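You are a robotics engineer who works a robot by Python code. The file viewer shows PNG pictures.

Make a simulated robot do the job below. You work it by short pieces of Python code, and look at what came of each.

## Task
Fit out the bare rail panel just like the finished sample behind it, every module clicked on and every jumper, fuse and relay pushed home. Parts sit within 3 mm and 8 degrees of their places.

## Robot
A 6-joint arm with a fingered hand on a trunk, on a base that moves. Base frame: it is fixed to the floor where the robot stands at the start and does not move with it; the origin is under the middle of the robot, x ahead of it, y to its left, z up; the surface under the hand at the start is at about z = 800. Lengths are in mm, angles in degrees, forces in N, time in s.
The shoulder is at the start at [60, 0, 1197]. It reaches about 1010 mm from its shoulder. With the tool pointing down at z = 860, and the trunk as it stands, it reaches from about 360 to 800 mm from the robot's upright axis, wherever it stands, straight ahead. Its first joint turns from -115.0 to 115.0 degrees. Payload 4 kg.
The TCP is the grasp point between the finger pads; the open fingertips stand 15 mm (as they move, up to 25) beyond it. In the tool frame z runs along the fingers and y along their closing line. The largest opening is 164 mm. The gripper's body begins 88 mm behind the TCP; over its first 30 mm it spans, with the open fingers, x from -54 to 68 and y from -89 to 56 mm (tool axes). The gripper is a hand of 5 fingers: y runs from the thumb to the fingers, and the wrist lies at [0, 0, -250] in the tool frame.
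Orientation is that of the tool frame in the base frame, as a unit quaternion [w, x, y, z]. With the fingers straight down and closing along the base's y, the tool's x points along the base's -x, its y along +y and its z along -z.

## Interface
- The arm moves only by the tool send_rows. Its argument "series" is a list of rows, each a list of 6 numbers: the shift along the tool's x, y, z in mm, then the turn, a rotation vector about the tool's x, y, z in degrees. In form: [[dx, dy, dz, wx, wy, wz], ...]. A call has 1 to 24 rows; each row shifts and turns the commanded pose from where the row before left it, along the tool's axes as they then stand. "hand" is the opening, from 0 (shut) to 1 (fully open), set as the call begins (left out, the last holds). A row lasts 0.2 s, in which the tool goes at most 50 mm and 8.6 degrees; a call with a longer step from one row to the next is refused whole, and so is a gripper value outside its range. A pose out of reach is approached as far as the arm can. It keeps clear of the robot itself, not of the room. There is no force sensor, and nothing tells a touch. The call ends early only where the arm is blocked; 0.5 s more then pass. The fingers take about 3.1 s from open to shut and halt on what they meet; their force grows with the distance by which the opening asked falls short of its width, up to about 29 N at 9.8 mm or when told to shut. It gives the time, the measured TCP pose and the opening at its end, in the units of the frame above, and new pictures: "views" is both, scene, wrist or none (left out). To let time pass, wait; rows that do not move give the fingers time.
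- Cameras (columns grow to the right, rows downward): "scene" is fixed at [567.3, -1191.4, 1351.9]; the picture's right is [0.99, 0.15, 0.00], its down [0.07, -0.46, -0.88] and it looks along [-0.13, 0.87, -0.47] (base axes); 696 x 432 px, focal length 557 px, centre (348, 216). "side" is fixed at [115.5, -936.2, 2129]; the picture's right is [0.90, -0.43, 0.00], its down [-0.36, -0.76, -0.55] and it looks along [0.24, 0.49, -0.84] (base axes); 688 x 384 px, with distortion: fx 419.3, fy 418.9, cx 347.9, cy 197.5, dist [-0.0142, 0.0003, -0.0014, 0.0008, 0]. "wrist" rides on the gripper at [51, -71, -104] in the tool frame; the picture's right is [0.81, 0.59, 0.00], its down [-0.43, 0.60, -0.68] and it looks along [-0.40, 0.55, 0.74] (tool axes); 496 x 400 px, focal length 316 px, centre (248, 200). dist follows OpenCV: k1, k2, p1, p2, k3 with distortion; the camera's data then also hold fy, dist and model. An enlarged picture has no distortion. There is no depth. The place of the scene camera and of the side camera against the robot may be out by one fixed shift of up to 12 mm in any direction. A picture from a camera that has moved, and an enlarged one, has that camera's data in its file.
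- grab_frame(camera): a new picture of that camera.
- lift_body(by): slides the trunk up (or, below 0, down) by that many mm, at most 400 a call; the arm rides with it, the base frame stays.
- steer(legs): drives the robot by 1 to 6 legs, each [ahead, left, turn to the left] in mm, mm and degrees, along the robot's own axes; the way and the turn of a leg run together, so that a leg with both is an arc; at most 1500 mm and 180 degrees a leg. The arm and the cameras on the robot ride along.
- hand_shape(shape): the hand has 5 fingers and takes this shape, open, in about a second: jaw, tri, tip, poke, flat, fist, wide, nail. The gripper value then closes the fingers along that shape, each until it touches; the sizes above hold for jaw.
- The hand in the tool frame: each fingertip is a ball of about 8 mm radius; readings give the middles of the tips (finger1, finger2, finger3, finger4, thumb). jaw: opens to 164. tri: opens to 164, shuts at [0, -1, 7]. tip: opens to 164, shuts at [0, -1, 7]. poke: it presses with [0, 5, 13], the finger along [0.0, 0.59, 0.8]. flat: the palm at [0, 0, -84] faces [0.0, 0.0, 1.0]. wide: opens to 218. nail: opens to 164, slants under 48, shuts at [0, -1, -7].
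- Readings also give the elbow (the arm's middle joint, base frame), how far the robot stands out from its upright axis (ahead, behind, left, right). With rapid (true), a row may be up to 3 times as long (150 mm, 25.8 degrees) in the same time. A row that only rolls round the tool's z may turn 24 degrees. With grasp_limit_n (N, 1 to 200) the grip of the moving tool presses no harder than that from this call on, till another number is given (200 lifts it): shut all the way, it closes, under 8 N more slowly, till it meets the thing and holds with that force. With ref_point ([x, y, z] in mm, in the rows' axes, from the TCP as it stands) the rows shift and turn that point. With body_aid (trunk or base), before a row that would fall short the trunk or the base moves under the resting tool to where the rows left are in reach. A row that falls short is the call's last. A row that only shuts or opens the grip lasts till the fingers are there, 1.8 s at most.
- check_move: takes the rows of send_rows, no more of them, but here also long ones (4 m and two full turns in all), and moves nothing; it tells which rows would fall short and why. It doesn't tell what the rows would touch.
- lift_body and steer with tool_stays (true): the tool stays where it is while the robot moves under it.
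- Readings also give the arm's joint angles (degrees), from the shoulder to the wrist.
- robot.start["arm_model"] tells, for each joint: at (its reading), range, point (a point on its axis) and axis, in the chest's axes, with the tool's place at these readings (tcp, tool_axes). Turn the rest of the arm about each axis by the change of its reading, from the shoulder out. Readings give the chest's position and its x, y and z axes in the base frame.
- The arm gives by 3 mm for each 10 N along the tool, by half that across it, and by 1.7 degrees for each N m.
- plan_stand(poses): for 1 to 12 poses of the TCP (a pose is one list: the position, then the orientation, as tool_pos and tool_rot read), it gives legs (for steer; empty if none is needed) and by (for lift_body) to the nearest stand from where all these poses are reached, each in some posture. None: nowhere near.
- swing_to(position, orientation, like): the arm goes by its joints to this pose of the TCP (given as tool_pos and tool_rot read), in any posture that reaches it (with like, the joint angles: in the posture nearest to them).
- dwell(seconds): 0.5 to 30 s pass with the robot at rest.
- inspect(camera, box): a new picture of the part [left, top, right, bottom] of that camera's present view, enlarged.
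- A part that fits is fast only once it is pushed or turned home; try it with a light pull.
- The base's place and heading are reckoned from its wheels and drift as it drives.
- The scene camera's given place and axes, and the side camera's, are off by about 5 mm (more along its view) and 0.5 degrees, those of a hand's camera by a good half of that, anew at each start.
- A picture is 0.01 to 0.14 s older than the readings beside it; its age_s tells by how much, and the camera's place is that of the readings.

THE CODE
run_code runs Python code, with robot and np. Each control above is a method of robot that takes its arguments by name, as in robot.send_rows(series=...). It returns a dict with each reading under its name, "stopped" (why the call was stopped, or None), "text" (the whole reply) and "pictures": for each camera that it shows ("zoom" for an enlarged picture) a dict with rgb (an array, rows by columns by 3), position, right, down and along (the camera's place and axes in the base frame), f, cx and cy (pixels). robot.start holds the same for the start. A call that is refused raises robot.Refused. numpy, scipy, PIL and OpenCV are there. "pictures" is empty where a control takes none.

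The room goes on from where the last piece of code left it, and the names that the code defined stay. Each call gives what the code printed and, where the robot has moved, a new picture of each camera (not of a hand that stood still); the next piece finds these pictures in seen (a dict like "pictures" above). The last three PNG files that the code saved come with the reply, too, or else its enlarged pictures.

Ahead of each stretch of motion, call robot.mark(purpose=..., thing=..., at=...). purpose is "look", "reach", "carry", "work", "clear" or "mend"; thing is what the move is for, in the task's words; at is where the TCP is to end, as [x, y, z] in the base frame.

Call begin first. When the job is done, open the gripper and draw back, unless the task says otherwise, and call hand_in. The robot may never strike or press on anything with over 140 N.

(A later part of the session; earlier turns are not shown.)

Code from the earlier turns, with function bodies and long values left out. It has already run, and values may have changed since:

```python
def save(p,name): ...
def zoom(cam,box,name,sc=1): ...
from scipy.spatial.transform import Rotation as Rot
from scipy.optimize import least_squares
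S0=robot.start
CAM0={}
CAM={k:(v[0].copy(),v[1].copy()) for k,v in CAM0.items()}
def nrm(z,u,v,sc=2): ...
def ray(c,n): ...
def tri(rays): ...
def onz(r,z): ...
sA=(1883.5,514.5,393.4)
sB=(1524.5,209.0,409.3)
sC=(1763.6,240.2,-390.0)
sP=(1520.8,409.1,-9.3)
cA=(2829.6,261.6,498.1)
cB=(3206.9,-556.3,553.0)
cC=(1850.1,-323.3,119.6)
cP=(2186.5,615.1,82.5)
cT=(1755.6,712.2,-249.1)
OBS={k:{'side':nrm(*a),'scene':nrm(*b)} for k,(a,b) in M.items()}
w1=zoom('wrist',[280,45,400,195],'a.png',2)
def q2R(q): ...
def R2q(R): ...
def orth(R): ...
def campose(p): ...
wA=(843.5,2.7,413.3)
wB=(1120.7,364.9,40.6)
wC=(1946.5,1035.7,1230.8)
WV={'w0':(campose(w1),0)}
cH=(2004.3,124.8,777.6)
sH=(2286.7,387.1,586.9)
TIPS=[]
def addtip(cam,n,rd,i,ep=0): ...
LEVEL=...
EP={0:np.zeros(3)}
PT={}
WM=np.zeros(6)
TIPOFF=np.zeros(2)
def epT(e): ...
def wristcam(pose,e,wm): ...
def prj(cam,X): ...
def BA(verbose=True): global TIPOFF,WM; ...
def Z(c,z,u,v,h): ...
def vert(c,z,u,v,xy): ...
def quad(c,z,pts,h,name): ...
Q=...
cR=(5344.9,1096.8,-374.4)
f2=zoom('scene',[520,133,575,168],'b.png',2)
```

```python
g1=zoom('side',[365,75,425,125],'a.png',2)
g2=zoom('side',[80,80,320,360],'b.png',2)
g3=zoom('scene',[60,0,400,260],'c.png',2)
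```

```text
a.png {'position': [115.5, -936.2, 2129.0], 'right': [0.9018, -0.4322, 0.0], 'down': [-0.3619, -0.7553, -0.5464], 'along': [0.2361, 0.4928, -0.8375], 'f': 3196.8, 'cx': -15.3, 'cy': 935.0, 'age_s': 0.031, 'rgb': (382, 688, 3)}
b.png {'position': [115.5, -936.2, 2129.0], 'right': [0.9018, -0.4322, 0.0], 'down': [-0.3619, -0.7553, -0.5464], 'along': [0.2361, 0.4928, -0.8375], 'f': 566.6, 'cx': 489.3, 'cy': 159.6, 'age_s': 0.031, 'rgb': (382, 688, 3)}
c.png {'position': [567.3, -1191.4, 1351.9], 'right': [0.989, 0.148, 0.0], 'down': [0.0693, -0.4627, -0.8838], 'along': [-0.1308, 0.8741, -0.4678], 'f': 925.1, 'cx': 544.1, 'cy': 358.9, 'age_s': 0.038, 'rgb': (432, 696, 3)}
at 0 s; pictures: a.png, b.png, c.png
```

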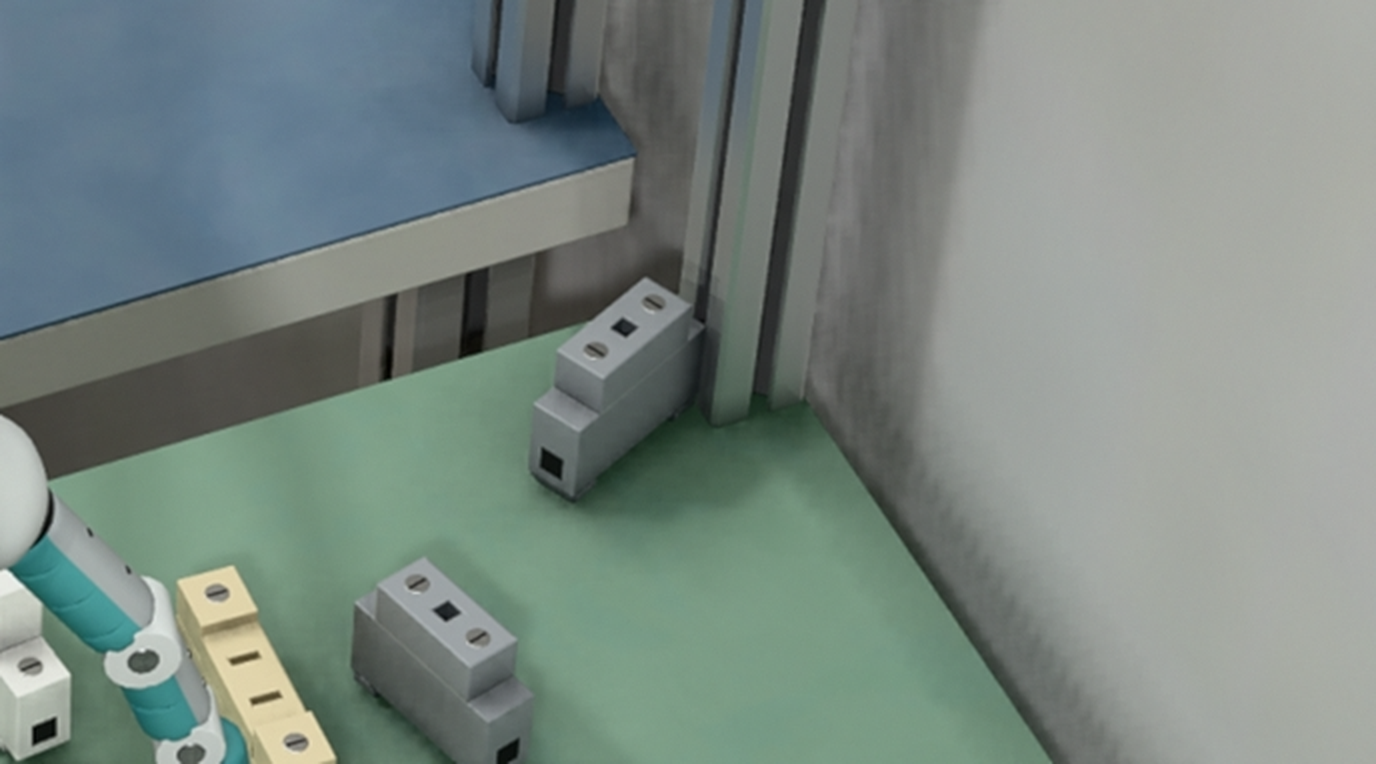

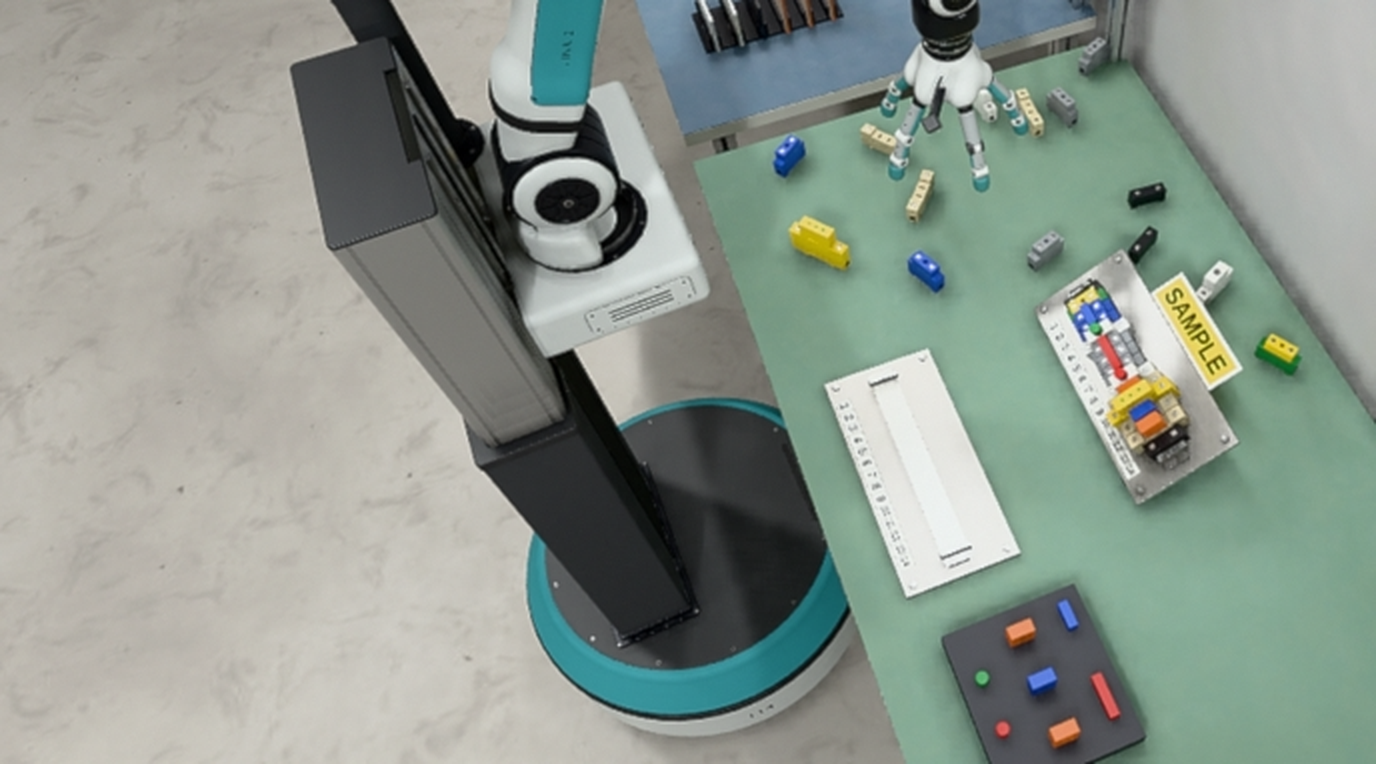

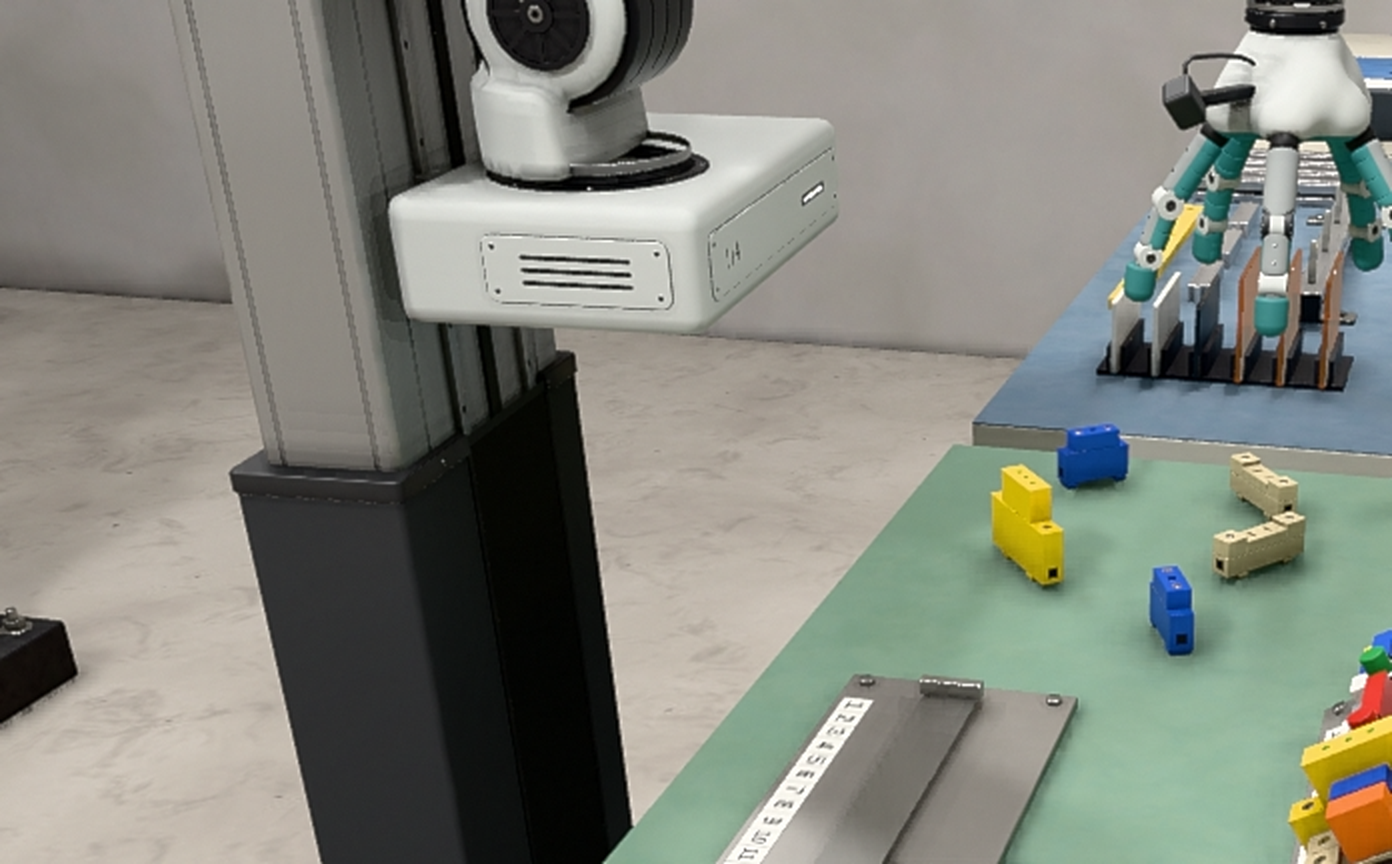

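```python
def zp(p): return (p['f'],p['cx'],p['cy'])
def T2(a,b): return tri([ray('side',nrm(*a)),ray('scene',nrm(*b))])
G1,G2,G3,F2=zp(g1),zp(g2),zp(g3),zp(f2)
print('post',Z('side',G1,715,427,800),Z('side',G1,805,403,800),Z('scene',F2,960,685,800),Z('scene',F2,1245,707,800),Z('scene',F2,940,660,800))
print('wall',Z('side',G1,1052,763,800),Z('scene',cC,1170,863,800))
print('table left',Z('side',G1,50,480,800),Z('side',G1,580,325,800),'front',Z('side',G2,902,763,800))
print('chest',T2((G2,706,297),(G3,700,330)),T2((G2,622,82),(G3,830,120)),T2((G2,572,420),(G3,402,487)))
sS=(3196.8,-68.7,171.8); sS2=(2905.4,-86.8,-52.4)
print('sample FR',T2((sB,805,628),(cC,287,45)),'NR',T2((sS2,1164,528),(cC,300,650)))
print('sign',T2((sS,1011,80),(cC,470,110)),T2((sS,1352,625),(cC,505,405)),T2((sS,833,195),(cC,295,172)))
cS=(1658.8,14.3,122.2)
print('sample yellow top',tri([ray('side',nrm(sS2,604,283)),ray('scene',nrm(cS,250,141,1))]))
print('sample NL',tri([ray('side',nrm(sP,1241,478)),ray('scene',nrm(cS,166,392,1))]))
def rows_to(p0,R0,p1,R1):
    return list(R0.T@(np.array(p1)-p0))+list(np.degrees(Rot.from_matrix(R0.T@R1).as_rotvec()))
P0=np.array(S0['tool_pos']);R0=q2R(S0['tool_rot'])
for t in [(812,-67,820),(800,-67,820),(339,50,870),(320,-3,870),(290,-3,850),(260,-130,850),(394,-683,842)]:
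    r=robot.check_move(series=[rows_to(P0,R0,t,R0)]); print(t,r['text'])
```

```text
post [910.75 212.23 800.  ] [939.21 209.31 800.  ] [910.98 211.59 800.  ] [939.42 210.15 800.  ] [910.13 218.44 800.  ]
wall [930.02  55.37 800.  ] [ 898.99 -422.32  800.  ]
table left [727.28 277.85 800.  ] [895.92 266.67 800.  ] front [ 162.67 -641.71  800.  ]
chest (array([ 159.61, -104.26, 1015.17]), [np.float64(1.803543664698457), np.float64(1.8035436646986804)]) (array([ 164.17,  202.73, 1089.75]), [np.float64(0.17328908995013856), np.float64(0.17328908995028613)]) (array([ -43.09, -129.03,  908.55]), [np.float64(1.4931073026320412), np.float64(1.4931073026320338)])
sample FR (array([ 696.46, -182.31,  890.83]), [np.float64(0.2617060103214586), np.float64(0.2617060103214207)]) NR (array([ 677.47, -500.41,  890.31]), [np.float64(0.43177973476038317), np.float64(0.43177973476045195)])
sign (array([ 736.72, -264.27,  912.44]), [np.float64(0.01226377480154471), np.float64(0.012263774801209373)]) (array([ 726.92, -423.67,  912.3 ]), [np.float64(0.2329712258948962), np.float64(0.2329712258949116)]) (array([ 693.77, -261.39,  888.81]), [np.float64(0.07017269117933211), np.float64(0.07017269117950121)])
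sample yellow top (array([ 581.57, -396.69,  917.47]), [np.float64(0.6358617842329293), np.float64(0.6358617842330289)])
sample NL (array([ 548.05, -490.56,  815.75]), [np.float64(0.13868572968149323), np.float64(0.13868572968153778)])
(812, -67, 820) would fall short: row 1 (row 1: the arm is stretched; short by 5.0 mm and 0.0 degrees; the last pose is in reach with the trunk moved by -50.0 mm; with body_aid the robot looks for a place from which the rows are in reach)
fingertips at the last pose, as now bent (base frame): [[727.0, -96.0, 815.0], [759.0, 5.0, 815.0], [865.0, 5.0, 815.0], [897.0, -96.0, 815.0], [812.0, -158.0, 815.0]]
(800, -67, 820) every row is in reach
fingertips at the last pose, as now bent (base frame): [[715.0, -96.0, 815.0], [747.0, 5.0, 815.0], [853.0, 5.0, 815.0], [885.0, -96.0, 815.0], [800.0, -158.0, 815.0]]
(339, 50, 870) would fall short: row 1 (row 1: joint 3 at its end (1 is at the shoulder); short by 9.0 mm and 0.0 degrees; the last pose is in reach with the trunk moved by 50.0 mm; with body_aid the robot looks for a place from which the rows are in reach)
fingertips at the last pose, as now bent (base frame): [[254.0, 21.0, 864.0], [286.0, 122.0, 864.0], [392.0, 122.0, 864.0], [424.0, 21.0, 864.0], [339.0, -41.0, 864.0]]
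(320, -3, 870) would fall short: row 1 (row 1: joint 3 at its end (1 is at the shoulder); short by 45.0 mm and 0.0 degrees; the last pose is in reach with the trunk moved by 100.0 mm; with body_aid the robot looks for a place from which the rows are in reach)
fingertips at the last pose, as now bent (base frame): [[235.0, -32.0, 864.0], [267.0, 69.0, 864.0], [373.0, 69.0, 864.0], [405.0, -32.0, 864.0], [320.0, -94.0, 864.0]]
(290, -3, 850) would fall short: row 1 (row 1: joint 3 at its end (1 is at the shoulder); short by 85.0 mm and 0.0 degrees; the last pose is in reach with the trunk moved by 100.0 mm; with body_aid the robot looks for a place from which the rows are in reach)
fingertips at the last pose, as now bent (base frame): [[205.0, -32.0, 844.0], [237.0, 69.0, 844.0], [343.0, 69.0, 843.0], [375.0, -32.0, 844.0], [290.0, -94.0, 844.0]]
(260, -130, 850) would fall short: row 1 (row 1: joint 3 at its end (1 is at the shoulder); short by 105.0 mm and 0.0 degrees; the last pose is in reach with the trunk moved by 100.0 mm; with body_aid the robot looks for a place from which the rows are in reach)
fingertips at the last pose, as now bent (base frame): [[175.0, -159.0, 844.0], [207.0, -58.0, 844.0], [313.0, -58.0, 844.0], [345.0, -159.0, 844.0], [260.0, -221.0, 844.0]]
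(394, -683, 842) would fall short: row 1 (row 1: the arm is stretched; short by 10.0 mm and 0.0 degrees; the last pose is in reach with the trunk moved by -100.0 mm; with body_aid the robot looks for a place from which the rows are in reach)
fingertips at the last pose, as now bent (base frame): [[309.0, -712.0, 836.0], [341.0, -611.0, 836.0], [447.0, -611.0, 836.0], [479.0, -712.0, 836.0], [394.0, -774.0, 836.0]]
at 0 s; pictures: scene, wrist, side
```

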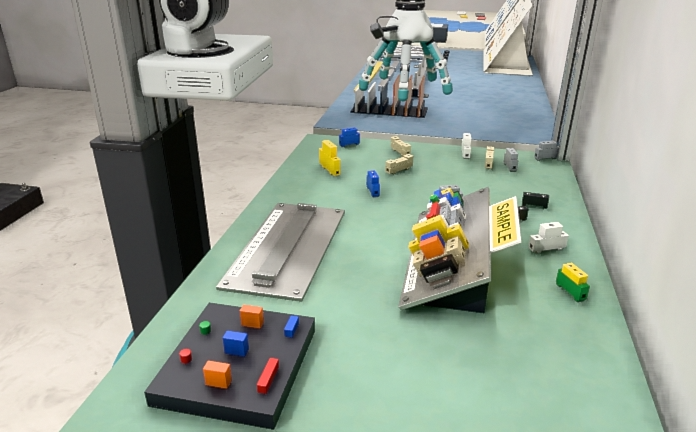

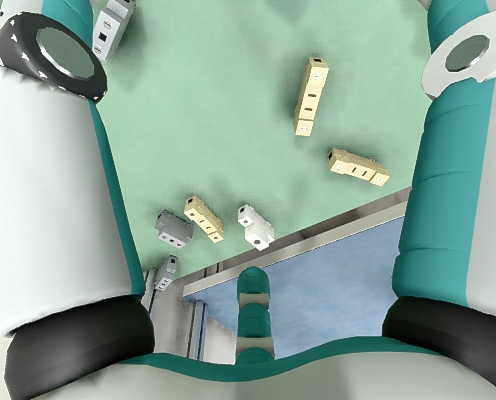

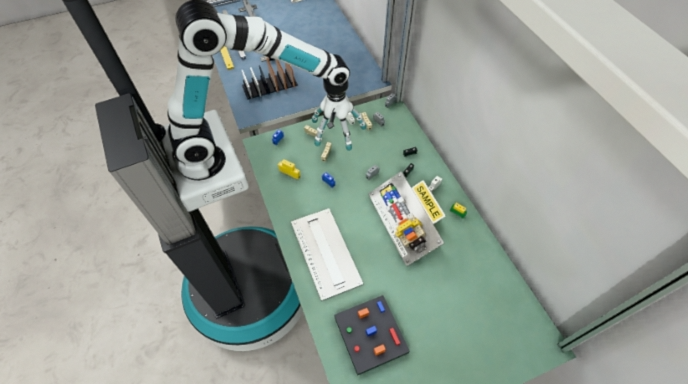

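```python
robot.mark(purpose='reach',thing='black end clamp module',at=[812,-67,822])
r=robot.hand_shape(shape='tip'); print(r['text'])
z=zoom('scene',[350,0,470,120],'a.png',2)
```

```text
time: 0.9
tool_pos: [518.1, -17.9, 1045.9]
tool_rot: [-0.001, 0.0, 1.0, 0.0]
grip_width: 164.0
shape: tip
fingertips: [[111.2, -36.1, -9.3], [52.7, 73.2, 6.6], [-53.2, 73.1, 7.1], [-111.1, -36.1, -8.6], [-0.4, -90.5, 7.2]]
joint angles: [2.4, 14.3, 0.0, 116.1, -0.1, 49.7, -92.3]
elbow: [186.0, -3.8, 1530.8]
trunk travel left (down, up): [-725.0, 265.0]
robot x, y, heading: [0.0, -3.4, 0.0]
stands out: [643.0, 308.0, 308.0, 308.0]
chest position: [1.7, 2.2, 1196.7]
chest axes: [[1.0, 0.0, -0.0011], [0.0, 1.0, -0.0008], [0.0011, 0.0008, 1.0]]
a.png {'position': [567.3, -1191.4, 1351.9], 'right': [0.989, 0.148, 0.0], 'down': [0.0693, -0.4627, -0.8838], 'along': [-0.1308, 0.8741, -0.4678], 'f': 2004.3, 'cx': 124.8, 'cy': 777.6, 'age_s': 0.035, 'rgb': (432, 696, 3)}
at 1 s; pictures: scene, wrist, side, a.png
```

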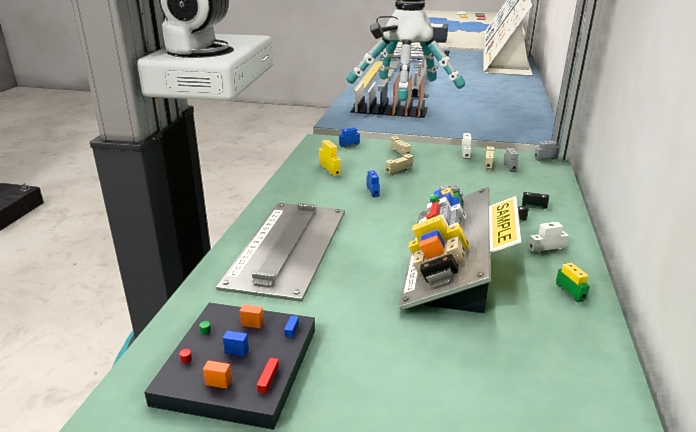

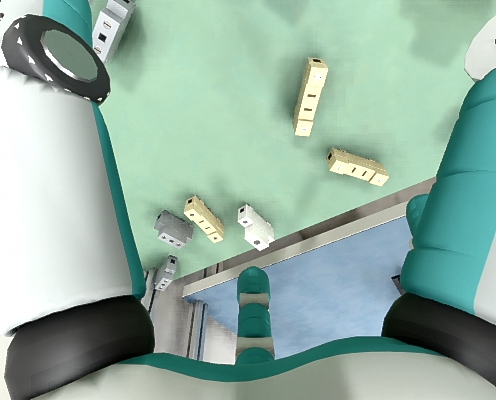

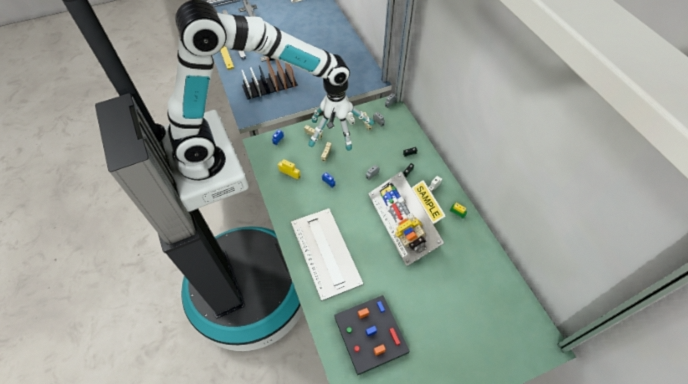

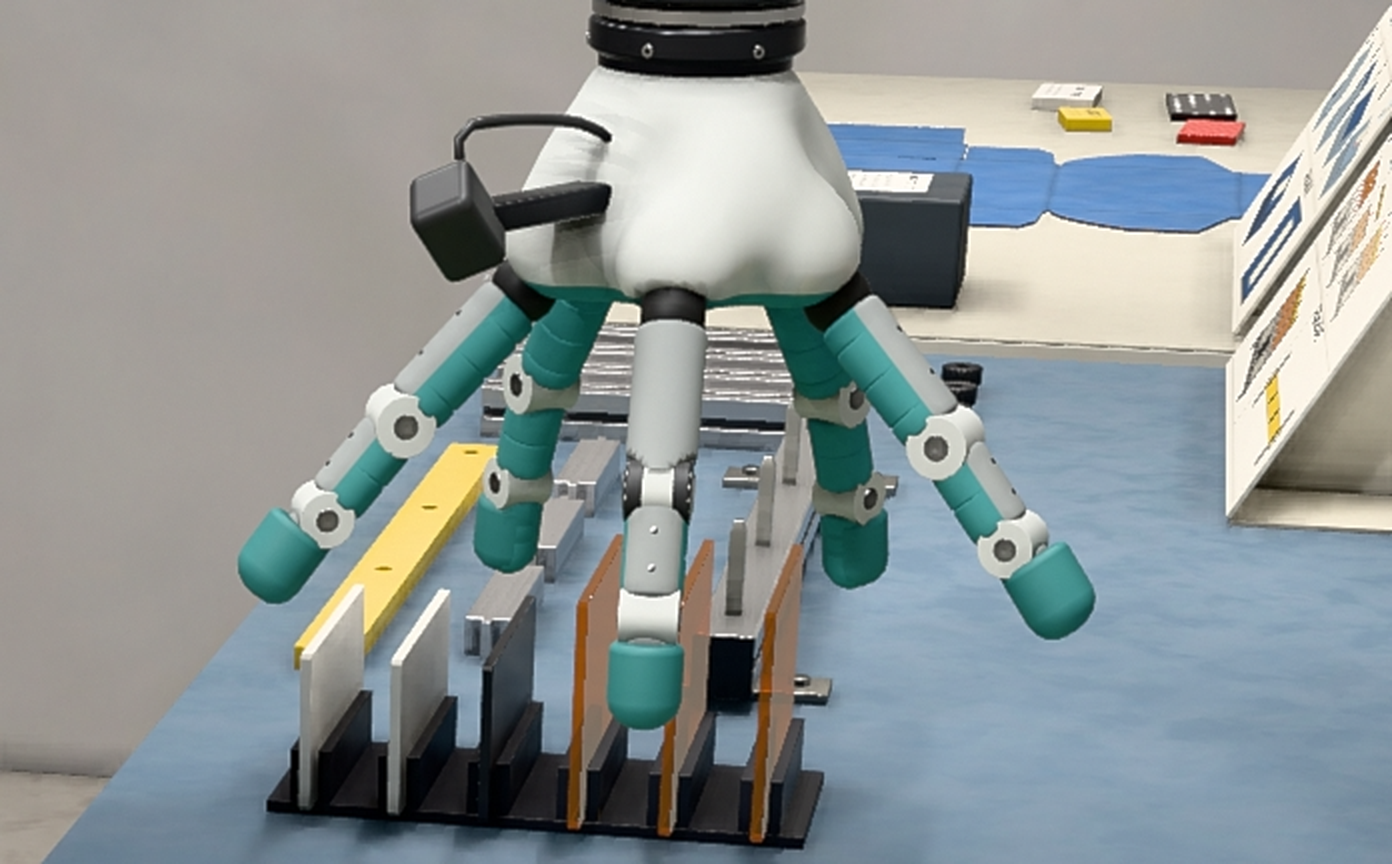

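```python
def Rz(a): return Rot.from_euler('z',a,degrees=True).as_matrix()
def Rv(v): return Rot.from_rotvec(np.radians(np.asarray(v,float))).as_matrix()
def uv(a): return np.array([np.cos(np.radians(a)),np.sin(np.radians(a)),0.])
W=17.2
TYPES={'term':dict(boxes=[(56,W,7,32),(40,W,32,46)],L=40,gz=41.5,top=46),
 'black':dict(boxes=[(54,15,7,28)],L=54,gz=21,top=28),
 'white':dict(boxes=[(70,W,7,32),(36,W,32,54)],L=36,gz=47,top=54),
 'sock':dict(boxes=[(78,W,7,30),(78,W,30,34)],L=78,gz=27,top=34),
 'yel':dict(boxes=[(90,W,7,46),(52,W,46,72)],L=52,gz=62,top=72),
 'relay':dict(boxes=[(30,15,0,28)],L=30,gz=21,top=28),
 'jb':dict(boxes=[(32,12,0,13)],L=32,gz=9,top=13),'jr':dict(boxes=[(50,12,0,13)],L=50,gz=9,top=13),
 'fuse':dict(boxes=[(15,15,0,13)],L=15,gz=9,top=13)}
def pose2(a,b,z=800):
    a=np.array(a);b=np.array(b);c=(a+b)/2; return np.array([c[0],c[1],z]),Rz(np.degrees(np.arctan2(a[1]-b[1],a[0]-b[0])))
OBJ={}
for n,t in [('blue1','term'),('blue2','term'),('grey1','term'),('grey2','term'),('grey3','term'),('beige1','sock'),('beige2','sock'),('beige3','sock'),('black1','black')]:
    OBJ[n]=[t,*pose2(PT[n+'a'],PT[n+'b'])]
OBJ['black2']=['black',*pose2(PT['black2a'],Z('side',sB,845,624,828))]
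OBJ['earth']=['term',*pose2(Z('scene',cC,831,570,845.9),Z('scene',cC,902,625,845.9))]
OBJ['white1']=['white',*pose2(2*PT['white1h']-PT['white1s'],PT['white1s'])]
OBJ['white2']=['white',*pose2(2*PT['white2h']-PT['white2s'],PT['white2s'])]
OBJ['yel']=['yel',*pose2(2*(PT['yel1']+PT['yel3'])/2-PT['yel_s'],PT['yel_s'])]
PA=-3.55
for n,t,xy,a in [('o1','relay',(340.3,-578.9),PA),('rb','relay',(336.5,-638.7),PA),('o2','relay',(332.7,-698.3),PA),('jb','jb',(399.9,-582.9),PA+90),('jr','jr',(393.6,-682.6),PA+90),('fg','fuse',PT['fg'][:2],PA),('fr','fuse',PT['fr'][:2],PA)]:
    OBJ[n]=[t,np.array([xy[0],xy[1],826.]),Rz(a)]
def yaw(R): return np.degrees(np.arctan2(R[1,0],R[0,0]))
for n,(t,p,R) in OBJ.items(): print(n,p,round(yaw(R),1))
PC=np.mean([PT[k] for k in ['boltFL','boltFR','boltNL','boltNR']],0); print('panel',PC, np.degrees(np.arctan2(*(PT['boltFL']+PT['boltFR']-PT['boltNL']-PT['boltNR'])[[1,0]]))-90)
RP=Rz(PA)
for k in ['lab1L','lab1R','lab14L','lab14R','pFL','pNR']: print(k,RP.T@(PT[k]-PC))
for X in [(299.91,-456.41,812),(335.47,-460.55,814),(299.77,-442.12,825),(338.66,-446.45,826),(315.25,-188.47,824),(354.97,-191.95,825)]: print(RP.T@(np.array(X)-PC))
# environment
Rs=RP@Rv([0,-30,0]); sc_=np.array([696.46,-182.31,890.83])
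def sbox(x0,x1,y0,y1,z0,z1): return (sc_+Rs@np.array([(x0+x1)/2,(y0+y1)/2,(z0+z1)/2]),Rs,np.array([x1-x0,y1-y0,z1-z0])/2)
def pbox(x0,x1,y0,y1,z0,z1): return (np.array([PC[0],PC[1],0])+RP@np.array([(x0+x1)/2,(y0+y1)/2,(z0+z1)/2]),RP,np.array([x1-x0,y1-y0,z1-z0])/2)
ENV={'table':(np.array([550,-300,750.]),RP,np.array([380,620,50.])),
 'wall':(np.array([930+200,55-13,1200.]),Rz(-3.7),np.array([200,1500,700.])),
 'post':(np.array([926,225,1300.]),RP,np.array([15,15,500.])),
 'post2':(np.array([945,410,1300.]),RP,np.array([25,25,500.])),
 'spanel':sbox(-150,0,-319,0,-8,0),'smods':sbox(-120,-28,-290,-30,0,82),'sign':sbox(0,49,-240,-78,-6,0),
 'sstand':(np.array([650,-339,835.]),RP,np.array([40,150,45.])),
 'panel':pbox(-75,75,-160,160,800,808),'rail':pbox(-17.5,17.5,-143,143,808,815.5),'stopF':pbox(-20,20,127,133,815,826),'stopN':pbox(-20,20,-133,-127,815,826),
 'tray':(np.array([336.5,-639,813.]),RP,np.array([85,95,13.]))}
def objboxes(n):
    t,p,R=OBJ[n]; return [(p+R@np.array([0,0,(z0+z1)/2]),R,np.array([l/2,w/2,(z1-z0)/2])) for l,w,z0,z1 in TYPES[t]['boxes']]
def sdf(b,X):
    q=np.abs((X-b[0])@b[1])-b[2]; return np.linalg.norm(np.maximum(q,0),axis=1)+np.minimum(q.max(1),0)
FA=[-18,54,126,198,-90]
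def handpts(r,shape='tip'):
    P=[];Rr=[];Lb=[]
    def seg(a,b,r0,r1,l,n=6):
        for s in np.linspace(0,1,n): P.append(np.array(a)*(1-s)+np.array(b)*s);Rr.append(r0*(1-s)+r1*s);Lb.append(l)
    for i,a in enumerate(FA):
        u=uv(a); f=lambda rr,z:u*rr+[0,0,z]
        if i in(0,3) and shape!='jaw': seg(f(42,-88),f(116,-10),11,10.5,'f%d'%(i+1),14)
        else:
            B=np.array([42,-88.]);D=np.array([r-2,-14.]);d=np.linalg.norm(D-B);l1,l2=55,31.5
            ca=np.clip((l1*l1+d*d-l2*l2)/(2*l1*d),-1,1);an=np.arctan2(D[0]-B[0],D[1]-B[1])+np.arccos(ca);K=B+l1*np.array([np.sin(an),np.cos(an)])
            nm='f%d'%(i+1) if i<4 else 'th'
            seg(f(*B),f(*K),11,11,nm+'p');seg(f(*K),f(*D),11,10,nm+'m');seg(f(r+1.5,-8),f(r+1.5,5),10,10,nm+'t',3)
    for a in FA: seg(uv(a)*34+[0,0,-104],uv(a)*10+[0,0,-160],23,25,'palm',4)
    seg([0,0,-160],[0,0,-260],40,55,'wrist'); seg([55,-77,-112],[55,-77,-112],20,20,'cam',1)
    return np.array(P),np.array(Rr),Lb
def clear(p,R,r,skip=(),n=3,shape='tip'):
    P,Rr,Lb=handpts(r,shape); X=p+P@R.T; out=[]
    B=[(k,b) for k,b in ENV.items()]+[(k,b) for k in OBJ if k not in skip for b in objboxes(k)]
    for k,b in B:
        d=sdf(b,X)-Rr; i=d.argmin(); out.append((round(float(d[i]),1),k,Lb[i]))
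    return sorted(out)[:n]
def chord(t,fing,flip,tilt,gz=None,lat=0,L=None):
    # tool pose in the part's frame. The third finger lies on the part's -y side (+y with flip); the hand leans that way.
    T=TYPES[t]; L=L or T['L']; gz=gz or T['gz']; r=(L+16)/1.902
    nn=uv(-18 if fing==2 else 198)   # chord normal in tool
    ey=nn; ez=np.array([0,0,-1.]); ex=np.cross(ey,ez); Rt=np.array([ex,ey,ez])  # tool->part
    Rt=Rv([tilt,0,0])@Rt
    mid=nn*0.309*r+[0,0,7]
    p=np.array([0,lat,gz])-Rt@mid
    if flip: p=Rz(180)@p; Rt=Rz(180)@Rt
    return p,Rt,r
def comp(A,B): return A[0]+A[1]@B[0],A[1]@B[1]
def inv(A): return -A[1].T@A[0],A[1].T
# kinematics
AM=S0['arm_model']; JI=[0,1,3,4,5,6]
def fk(q):
    p=np.array(AM['tcp'],float);R=np.array(AM['tool_axes']).T
    for j,qq in list(zip(JI,q))[::-1]:
        Rj=Rv(np.array(AM['axis'][j])/np.linalg.norm(AM['axis'][j])*(qq-AM['at'][j])); o=np.array(AM['point'][j]); p=o+Rj@(p-o);R=Rj@R
    return p,R
LO=np.array([AM['range'][j][0] for j in JI]);HI=np.array([AM['range'][j][1] for j in JI])
def ik(p,R,chest=(1.7,2.2,1196.7),hd=0):
    p=Rz(-hd)@(np.array(p)-chest);R=Rz(-hd)@R
    w=p-250*R[:,2]; a=-np.degrees(np.arctan2(w[1],w[0]-58.7))
    j7=(-92.4-(yaw(R)-180)-(a-2.4)+180)%360-180
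    def f(q):
        pp,RR=fk(q); return np.r_[pp-p,Rot.from_matrix(RR@R.T).as_rotvec()*300]
    s=least_squares(f,np.clip([a,30,100,0,50,j7],LO+1,HI-1),bounds=(LO,HI)); return np.round(s.x,0),round(float(np.linalg.norm(s.fun)),1)
def slot(k): return np.array([PC[0],PC[1],0])+RP@np.array([0,(7.5-k)*18,808.5]),RP
for n in ['black1','black2']:
  for fing in (2,3):
    for flip in (0,1):
      for tilt in (0,10):
        g=chord('black',fing,flip,tilt); p,R=comp(OBJ[n][1:],g[:2])
        print(n,fing,flip,tilt,p,clear(p,R,g[2]+7,[n]),ik(p,R))
for fing in (2,3):
    g=chord('black',fing,0,10); p,R=comp(slot(1),g[:2]); print(fing,p,clear(p,R,g[2]),ik(p,R))
```

```text
blue1 [360.81 235.19 800.  ] 35.0
blue2 [458.27 -54.08 800.  ] 110.6
grey1 [627.15 -95.87 800.  ] 17.3
grey2 [781.84 141.87 800.  ] 101.1
grey3 [879.73 218.25 800.  ] 27.1
beige1 [503.4  198.53 800.  ] 123.7
beige2 [508.91  77.32 800.  ] 47.2
beige3 [730.53 156.48 800.  ] 83.8
black1 [812.61 -67.1  800.  ] 172.1
black2 [ 760.33 -143.77  800.  ] 26.5
earth [ 827.17 -387.36  800.  ] 118.4
white1 [674.32 212.19 800.  ] 93.0
white2 [ 810.51 -251.7   800.  ] 22.4
yel [339.21  50.64 800.  ] 125.1
o1 [ 340.3 -578.9  826. ] -3.6
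rb [ 336.5 -638.7  826. ] -3.6
o2 [ 332.7 -698.3  826. ] -3.6
jb [ 399.9 -582.9  826. ] 86.4
jr [ 393.6 -682.6  826. ] 86.4
fg [ 278.95 -604.96  826.  ] -3.6
fr [ 274.95 -664.61  826.  ] -3.6
panel [ 326.78 -318.1   811.42] -3.6440110049027936
lab1L [-68.97 125.49  -3.5 ]
lab1R [-50.21 125.7   -3.42]
lab14L [ -69.39 -125.28   -3.5 ]
lab14R [ -50.31 -125.1    -3.54]
pFL [-74.12 158.62  -3.65]
pNR [  74.32 -158.55   -3.71]
[ -18.25 -139.71    0.58]
[  17.5  -141.64    2.58]
[ -19.28 -125.45   13.58]
[  19.81 -127.37   14.58]
[-19.53 128.67  12.58]
[ 20.33 127.65  13.58]
black1 2 0 0 [814.17 -55.83 828.  ] [(13.0, 'table', 'f2t'), (22.1, 'black2', 'f1'), (23.6, 'wall', 'f4')] (array([   4.,   93.,   12.,   -0.,   75., -158.]), 3.3)
black1 2 0 10 [814.31 -54.8  825.92] [(4.6, 'table', 'f3t'), (23.5, 'wall', 'f4'), (30.4, 'black2', 'f1')] (array([   1.,   93.,   12.,  -10.,   76., -153.]), 7.1)
black1 2 1 0 [811.06 -78.36 828.  ] [(2.1, 'black2', 'f4'), (13.0, 'table', 'f2t'), (32.8, 'sstand', 'f4')] (array([ 6., 93., 12., -0., 75., 20.]), 2.5)
black1 2 1 10 [810.92 -79.4  825.92] [(-6.8, 'black2', 'f4'), (4.6, 'table', 'f3t'), (31.8, 'sstand', 'f4')] (array([ 9., 93., 12., 10., 75., 14.]), 3.2)
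black1 3 0 0 [814.17 -55.83 828.  ] [(13.0, 'table', 'f2t'), (22.1, 'black2', 'f4'), (39.4, 'wall', 'f3p')] (array([  4.,  93.,  12.,  -0.,  75., -14.]), 3.3)
black1 3 0 10 [814.31 -54.8  825.92] [(4.6, 'table', 'f2t'), (30.4, 'black2', 'f4'), (38.9, 'wall', 'f3p')] (array([  1.,  93.,  12., -10.,  76.,  -9.]), 7.1)
black1 3 1 0 [811.06 -78.36 828.  ] [(2.6, 'wall', 'cam'), (4.1, 'black2', 'f2t'), (13.0, 'table', 'f2t')] (array([  6.,  93.,  12.,  -0.,  75., 164.]), 2.5)
black1 3 1 10 [810.92 -79.4  825.92] [(2.3, 'black2', 'f2t'), (4.0, 'wall', 'cam'), (4.6, 'table', 'f2t')] (array([  9.,  93.,  12.,  10.,  75., 158.]), 3.2)
black2 2 0 0 [ 765.4  -153.95  828.  ] [(11.7, 'spanel', 'thp'), (13.0, 'table', 'f2t'), (17.8, 'sstand', 'thp')] (array([ 12.,  76.,  44.,  -0.,  60., -21.]), 0.0)
black2 2 0 10 [ 765.87 -154.88  825.92] [(4.6, 'table', 'f3t'), (6.8, 'spanel', 'thp'), (11.7, 'sstand', 'thp')] (array([ 15.,  92.,  13.,   7.,  81., -25.]), 0.1)
black2 2 1 0 [ 755.26 -133.59  828.  ] [(-4.6, 'white2', 'f1'), (-2.1, 'white2', 'f1'), (6.2, 'spanel', 'f2p')] (array([ 11.,  73.,  51.,  -0.,  57., 161.]), 0.0)
black2 2 1 10 [ 754.79 -132.66  825.92] [(0.1, 'white2', 'f1'), (4.6, 'table', 'f3t'), (9.1, 'spanel', 'f2p')] (array([  8.,  68.,  61., -11.,  46., 171.]), 0.0)
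black2 3 0 0 [ 765.4  -153.95  828.  ] [(11.7, 'spanel', 'f3p'), (13.0, 'table', 'f2t'), (17.8, 'sstand', 'f3p')] (array([ 12.,  76.,  44.,  -0.,  60., 123.]), 0.0)
black2 3 0 10 [ 765.87 -154.88  825.92] [(4.6, 'table', 'f2t'), (6.8, 'spanel', 'f3p'), (11.7, 'sstand', 'f3p')] (array([ 15.,  92.,  13.,   7.,  81., 119.]), 0.1)
black2 3 1 0 [ 755.26 -133.59  828.  ] [(-4.6, 'white2', 'f4'), (-4.4, 'grey1', 'f1'), (-2.1, 'white2', 'f4')] (array([ 11.,  73.,  51.,  -0.,  57., -55.]), 0.0)
black2 3 1 10 [ 754.79 -132.66  825.92] [(-9.8, 'grey1', 'f1'), (0.1, 'white2', 'f4'), (3.2, 'grey1', 'f1')] (array([  8.,  68.,  61., -11.,  46., -45.]), 0.0)
2 [ 333.25 -213.72  834.42] [(-0.0, 'rail', 'f3t'), (6.1, 'panel', 'f3t'), (10.0, 'stopF', 'tht')] (array([ 44.,  35., 130.,  20.,  22., -42.]), 0.0)
3 [ 333.25 -213.72  834.42] [(-0.0, 'rail', 'f2t'), (6.1, 'panel', 'f2t'), (10.0, 'stopF', 'f3t')] (array([ 44.,  35., 130.,  20.,  22., 102.]), 0.0)
at 1 s; pictures: none, as the robot has not moved
```

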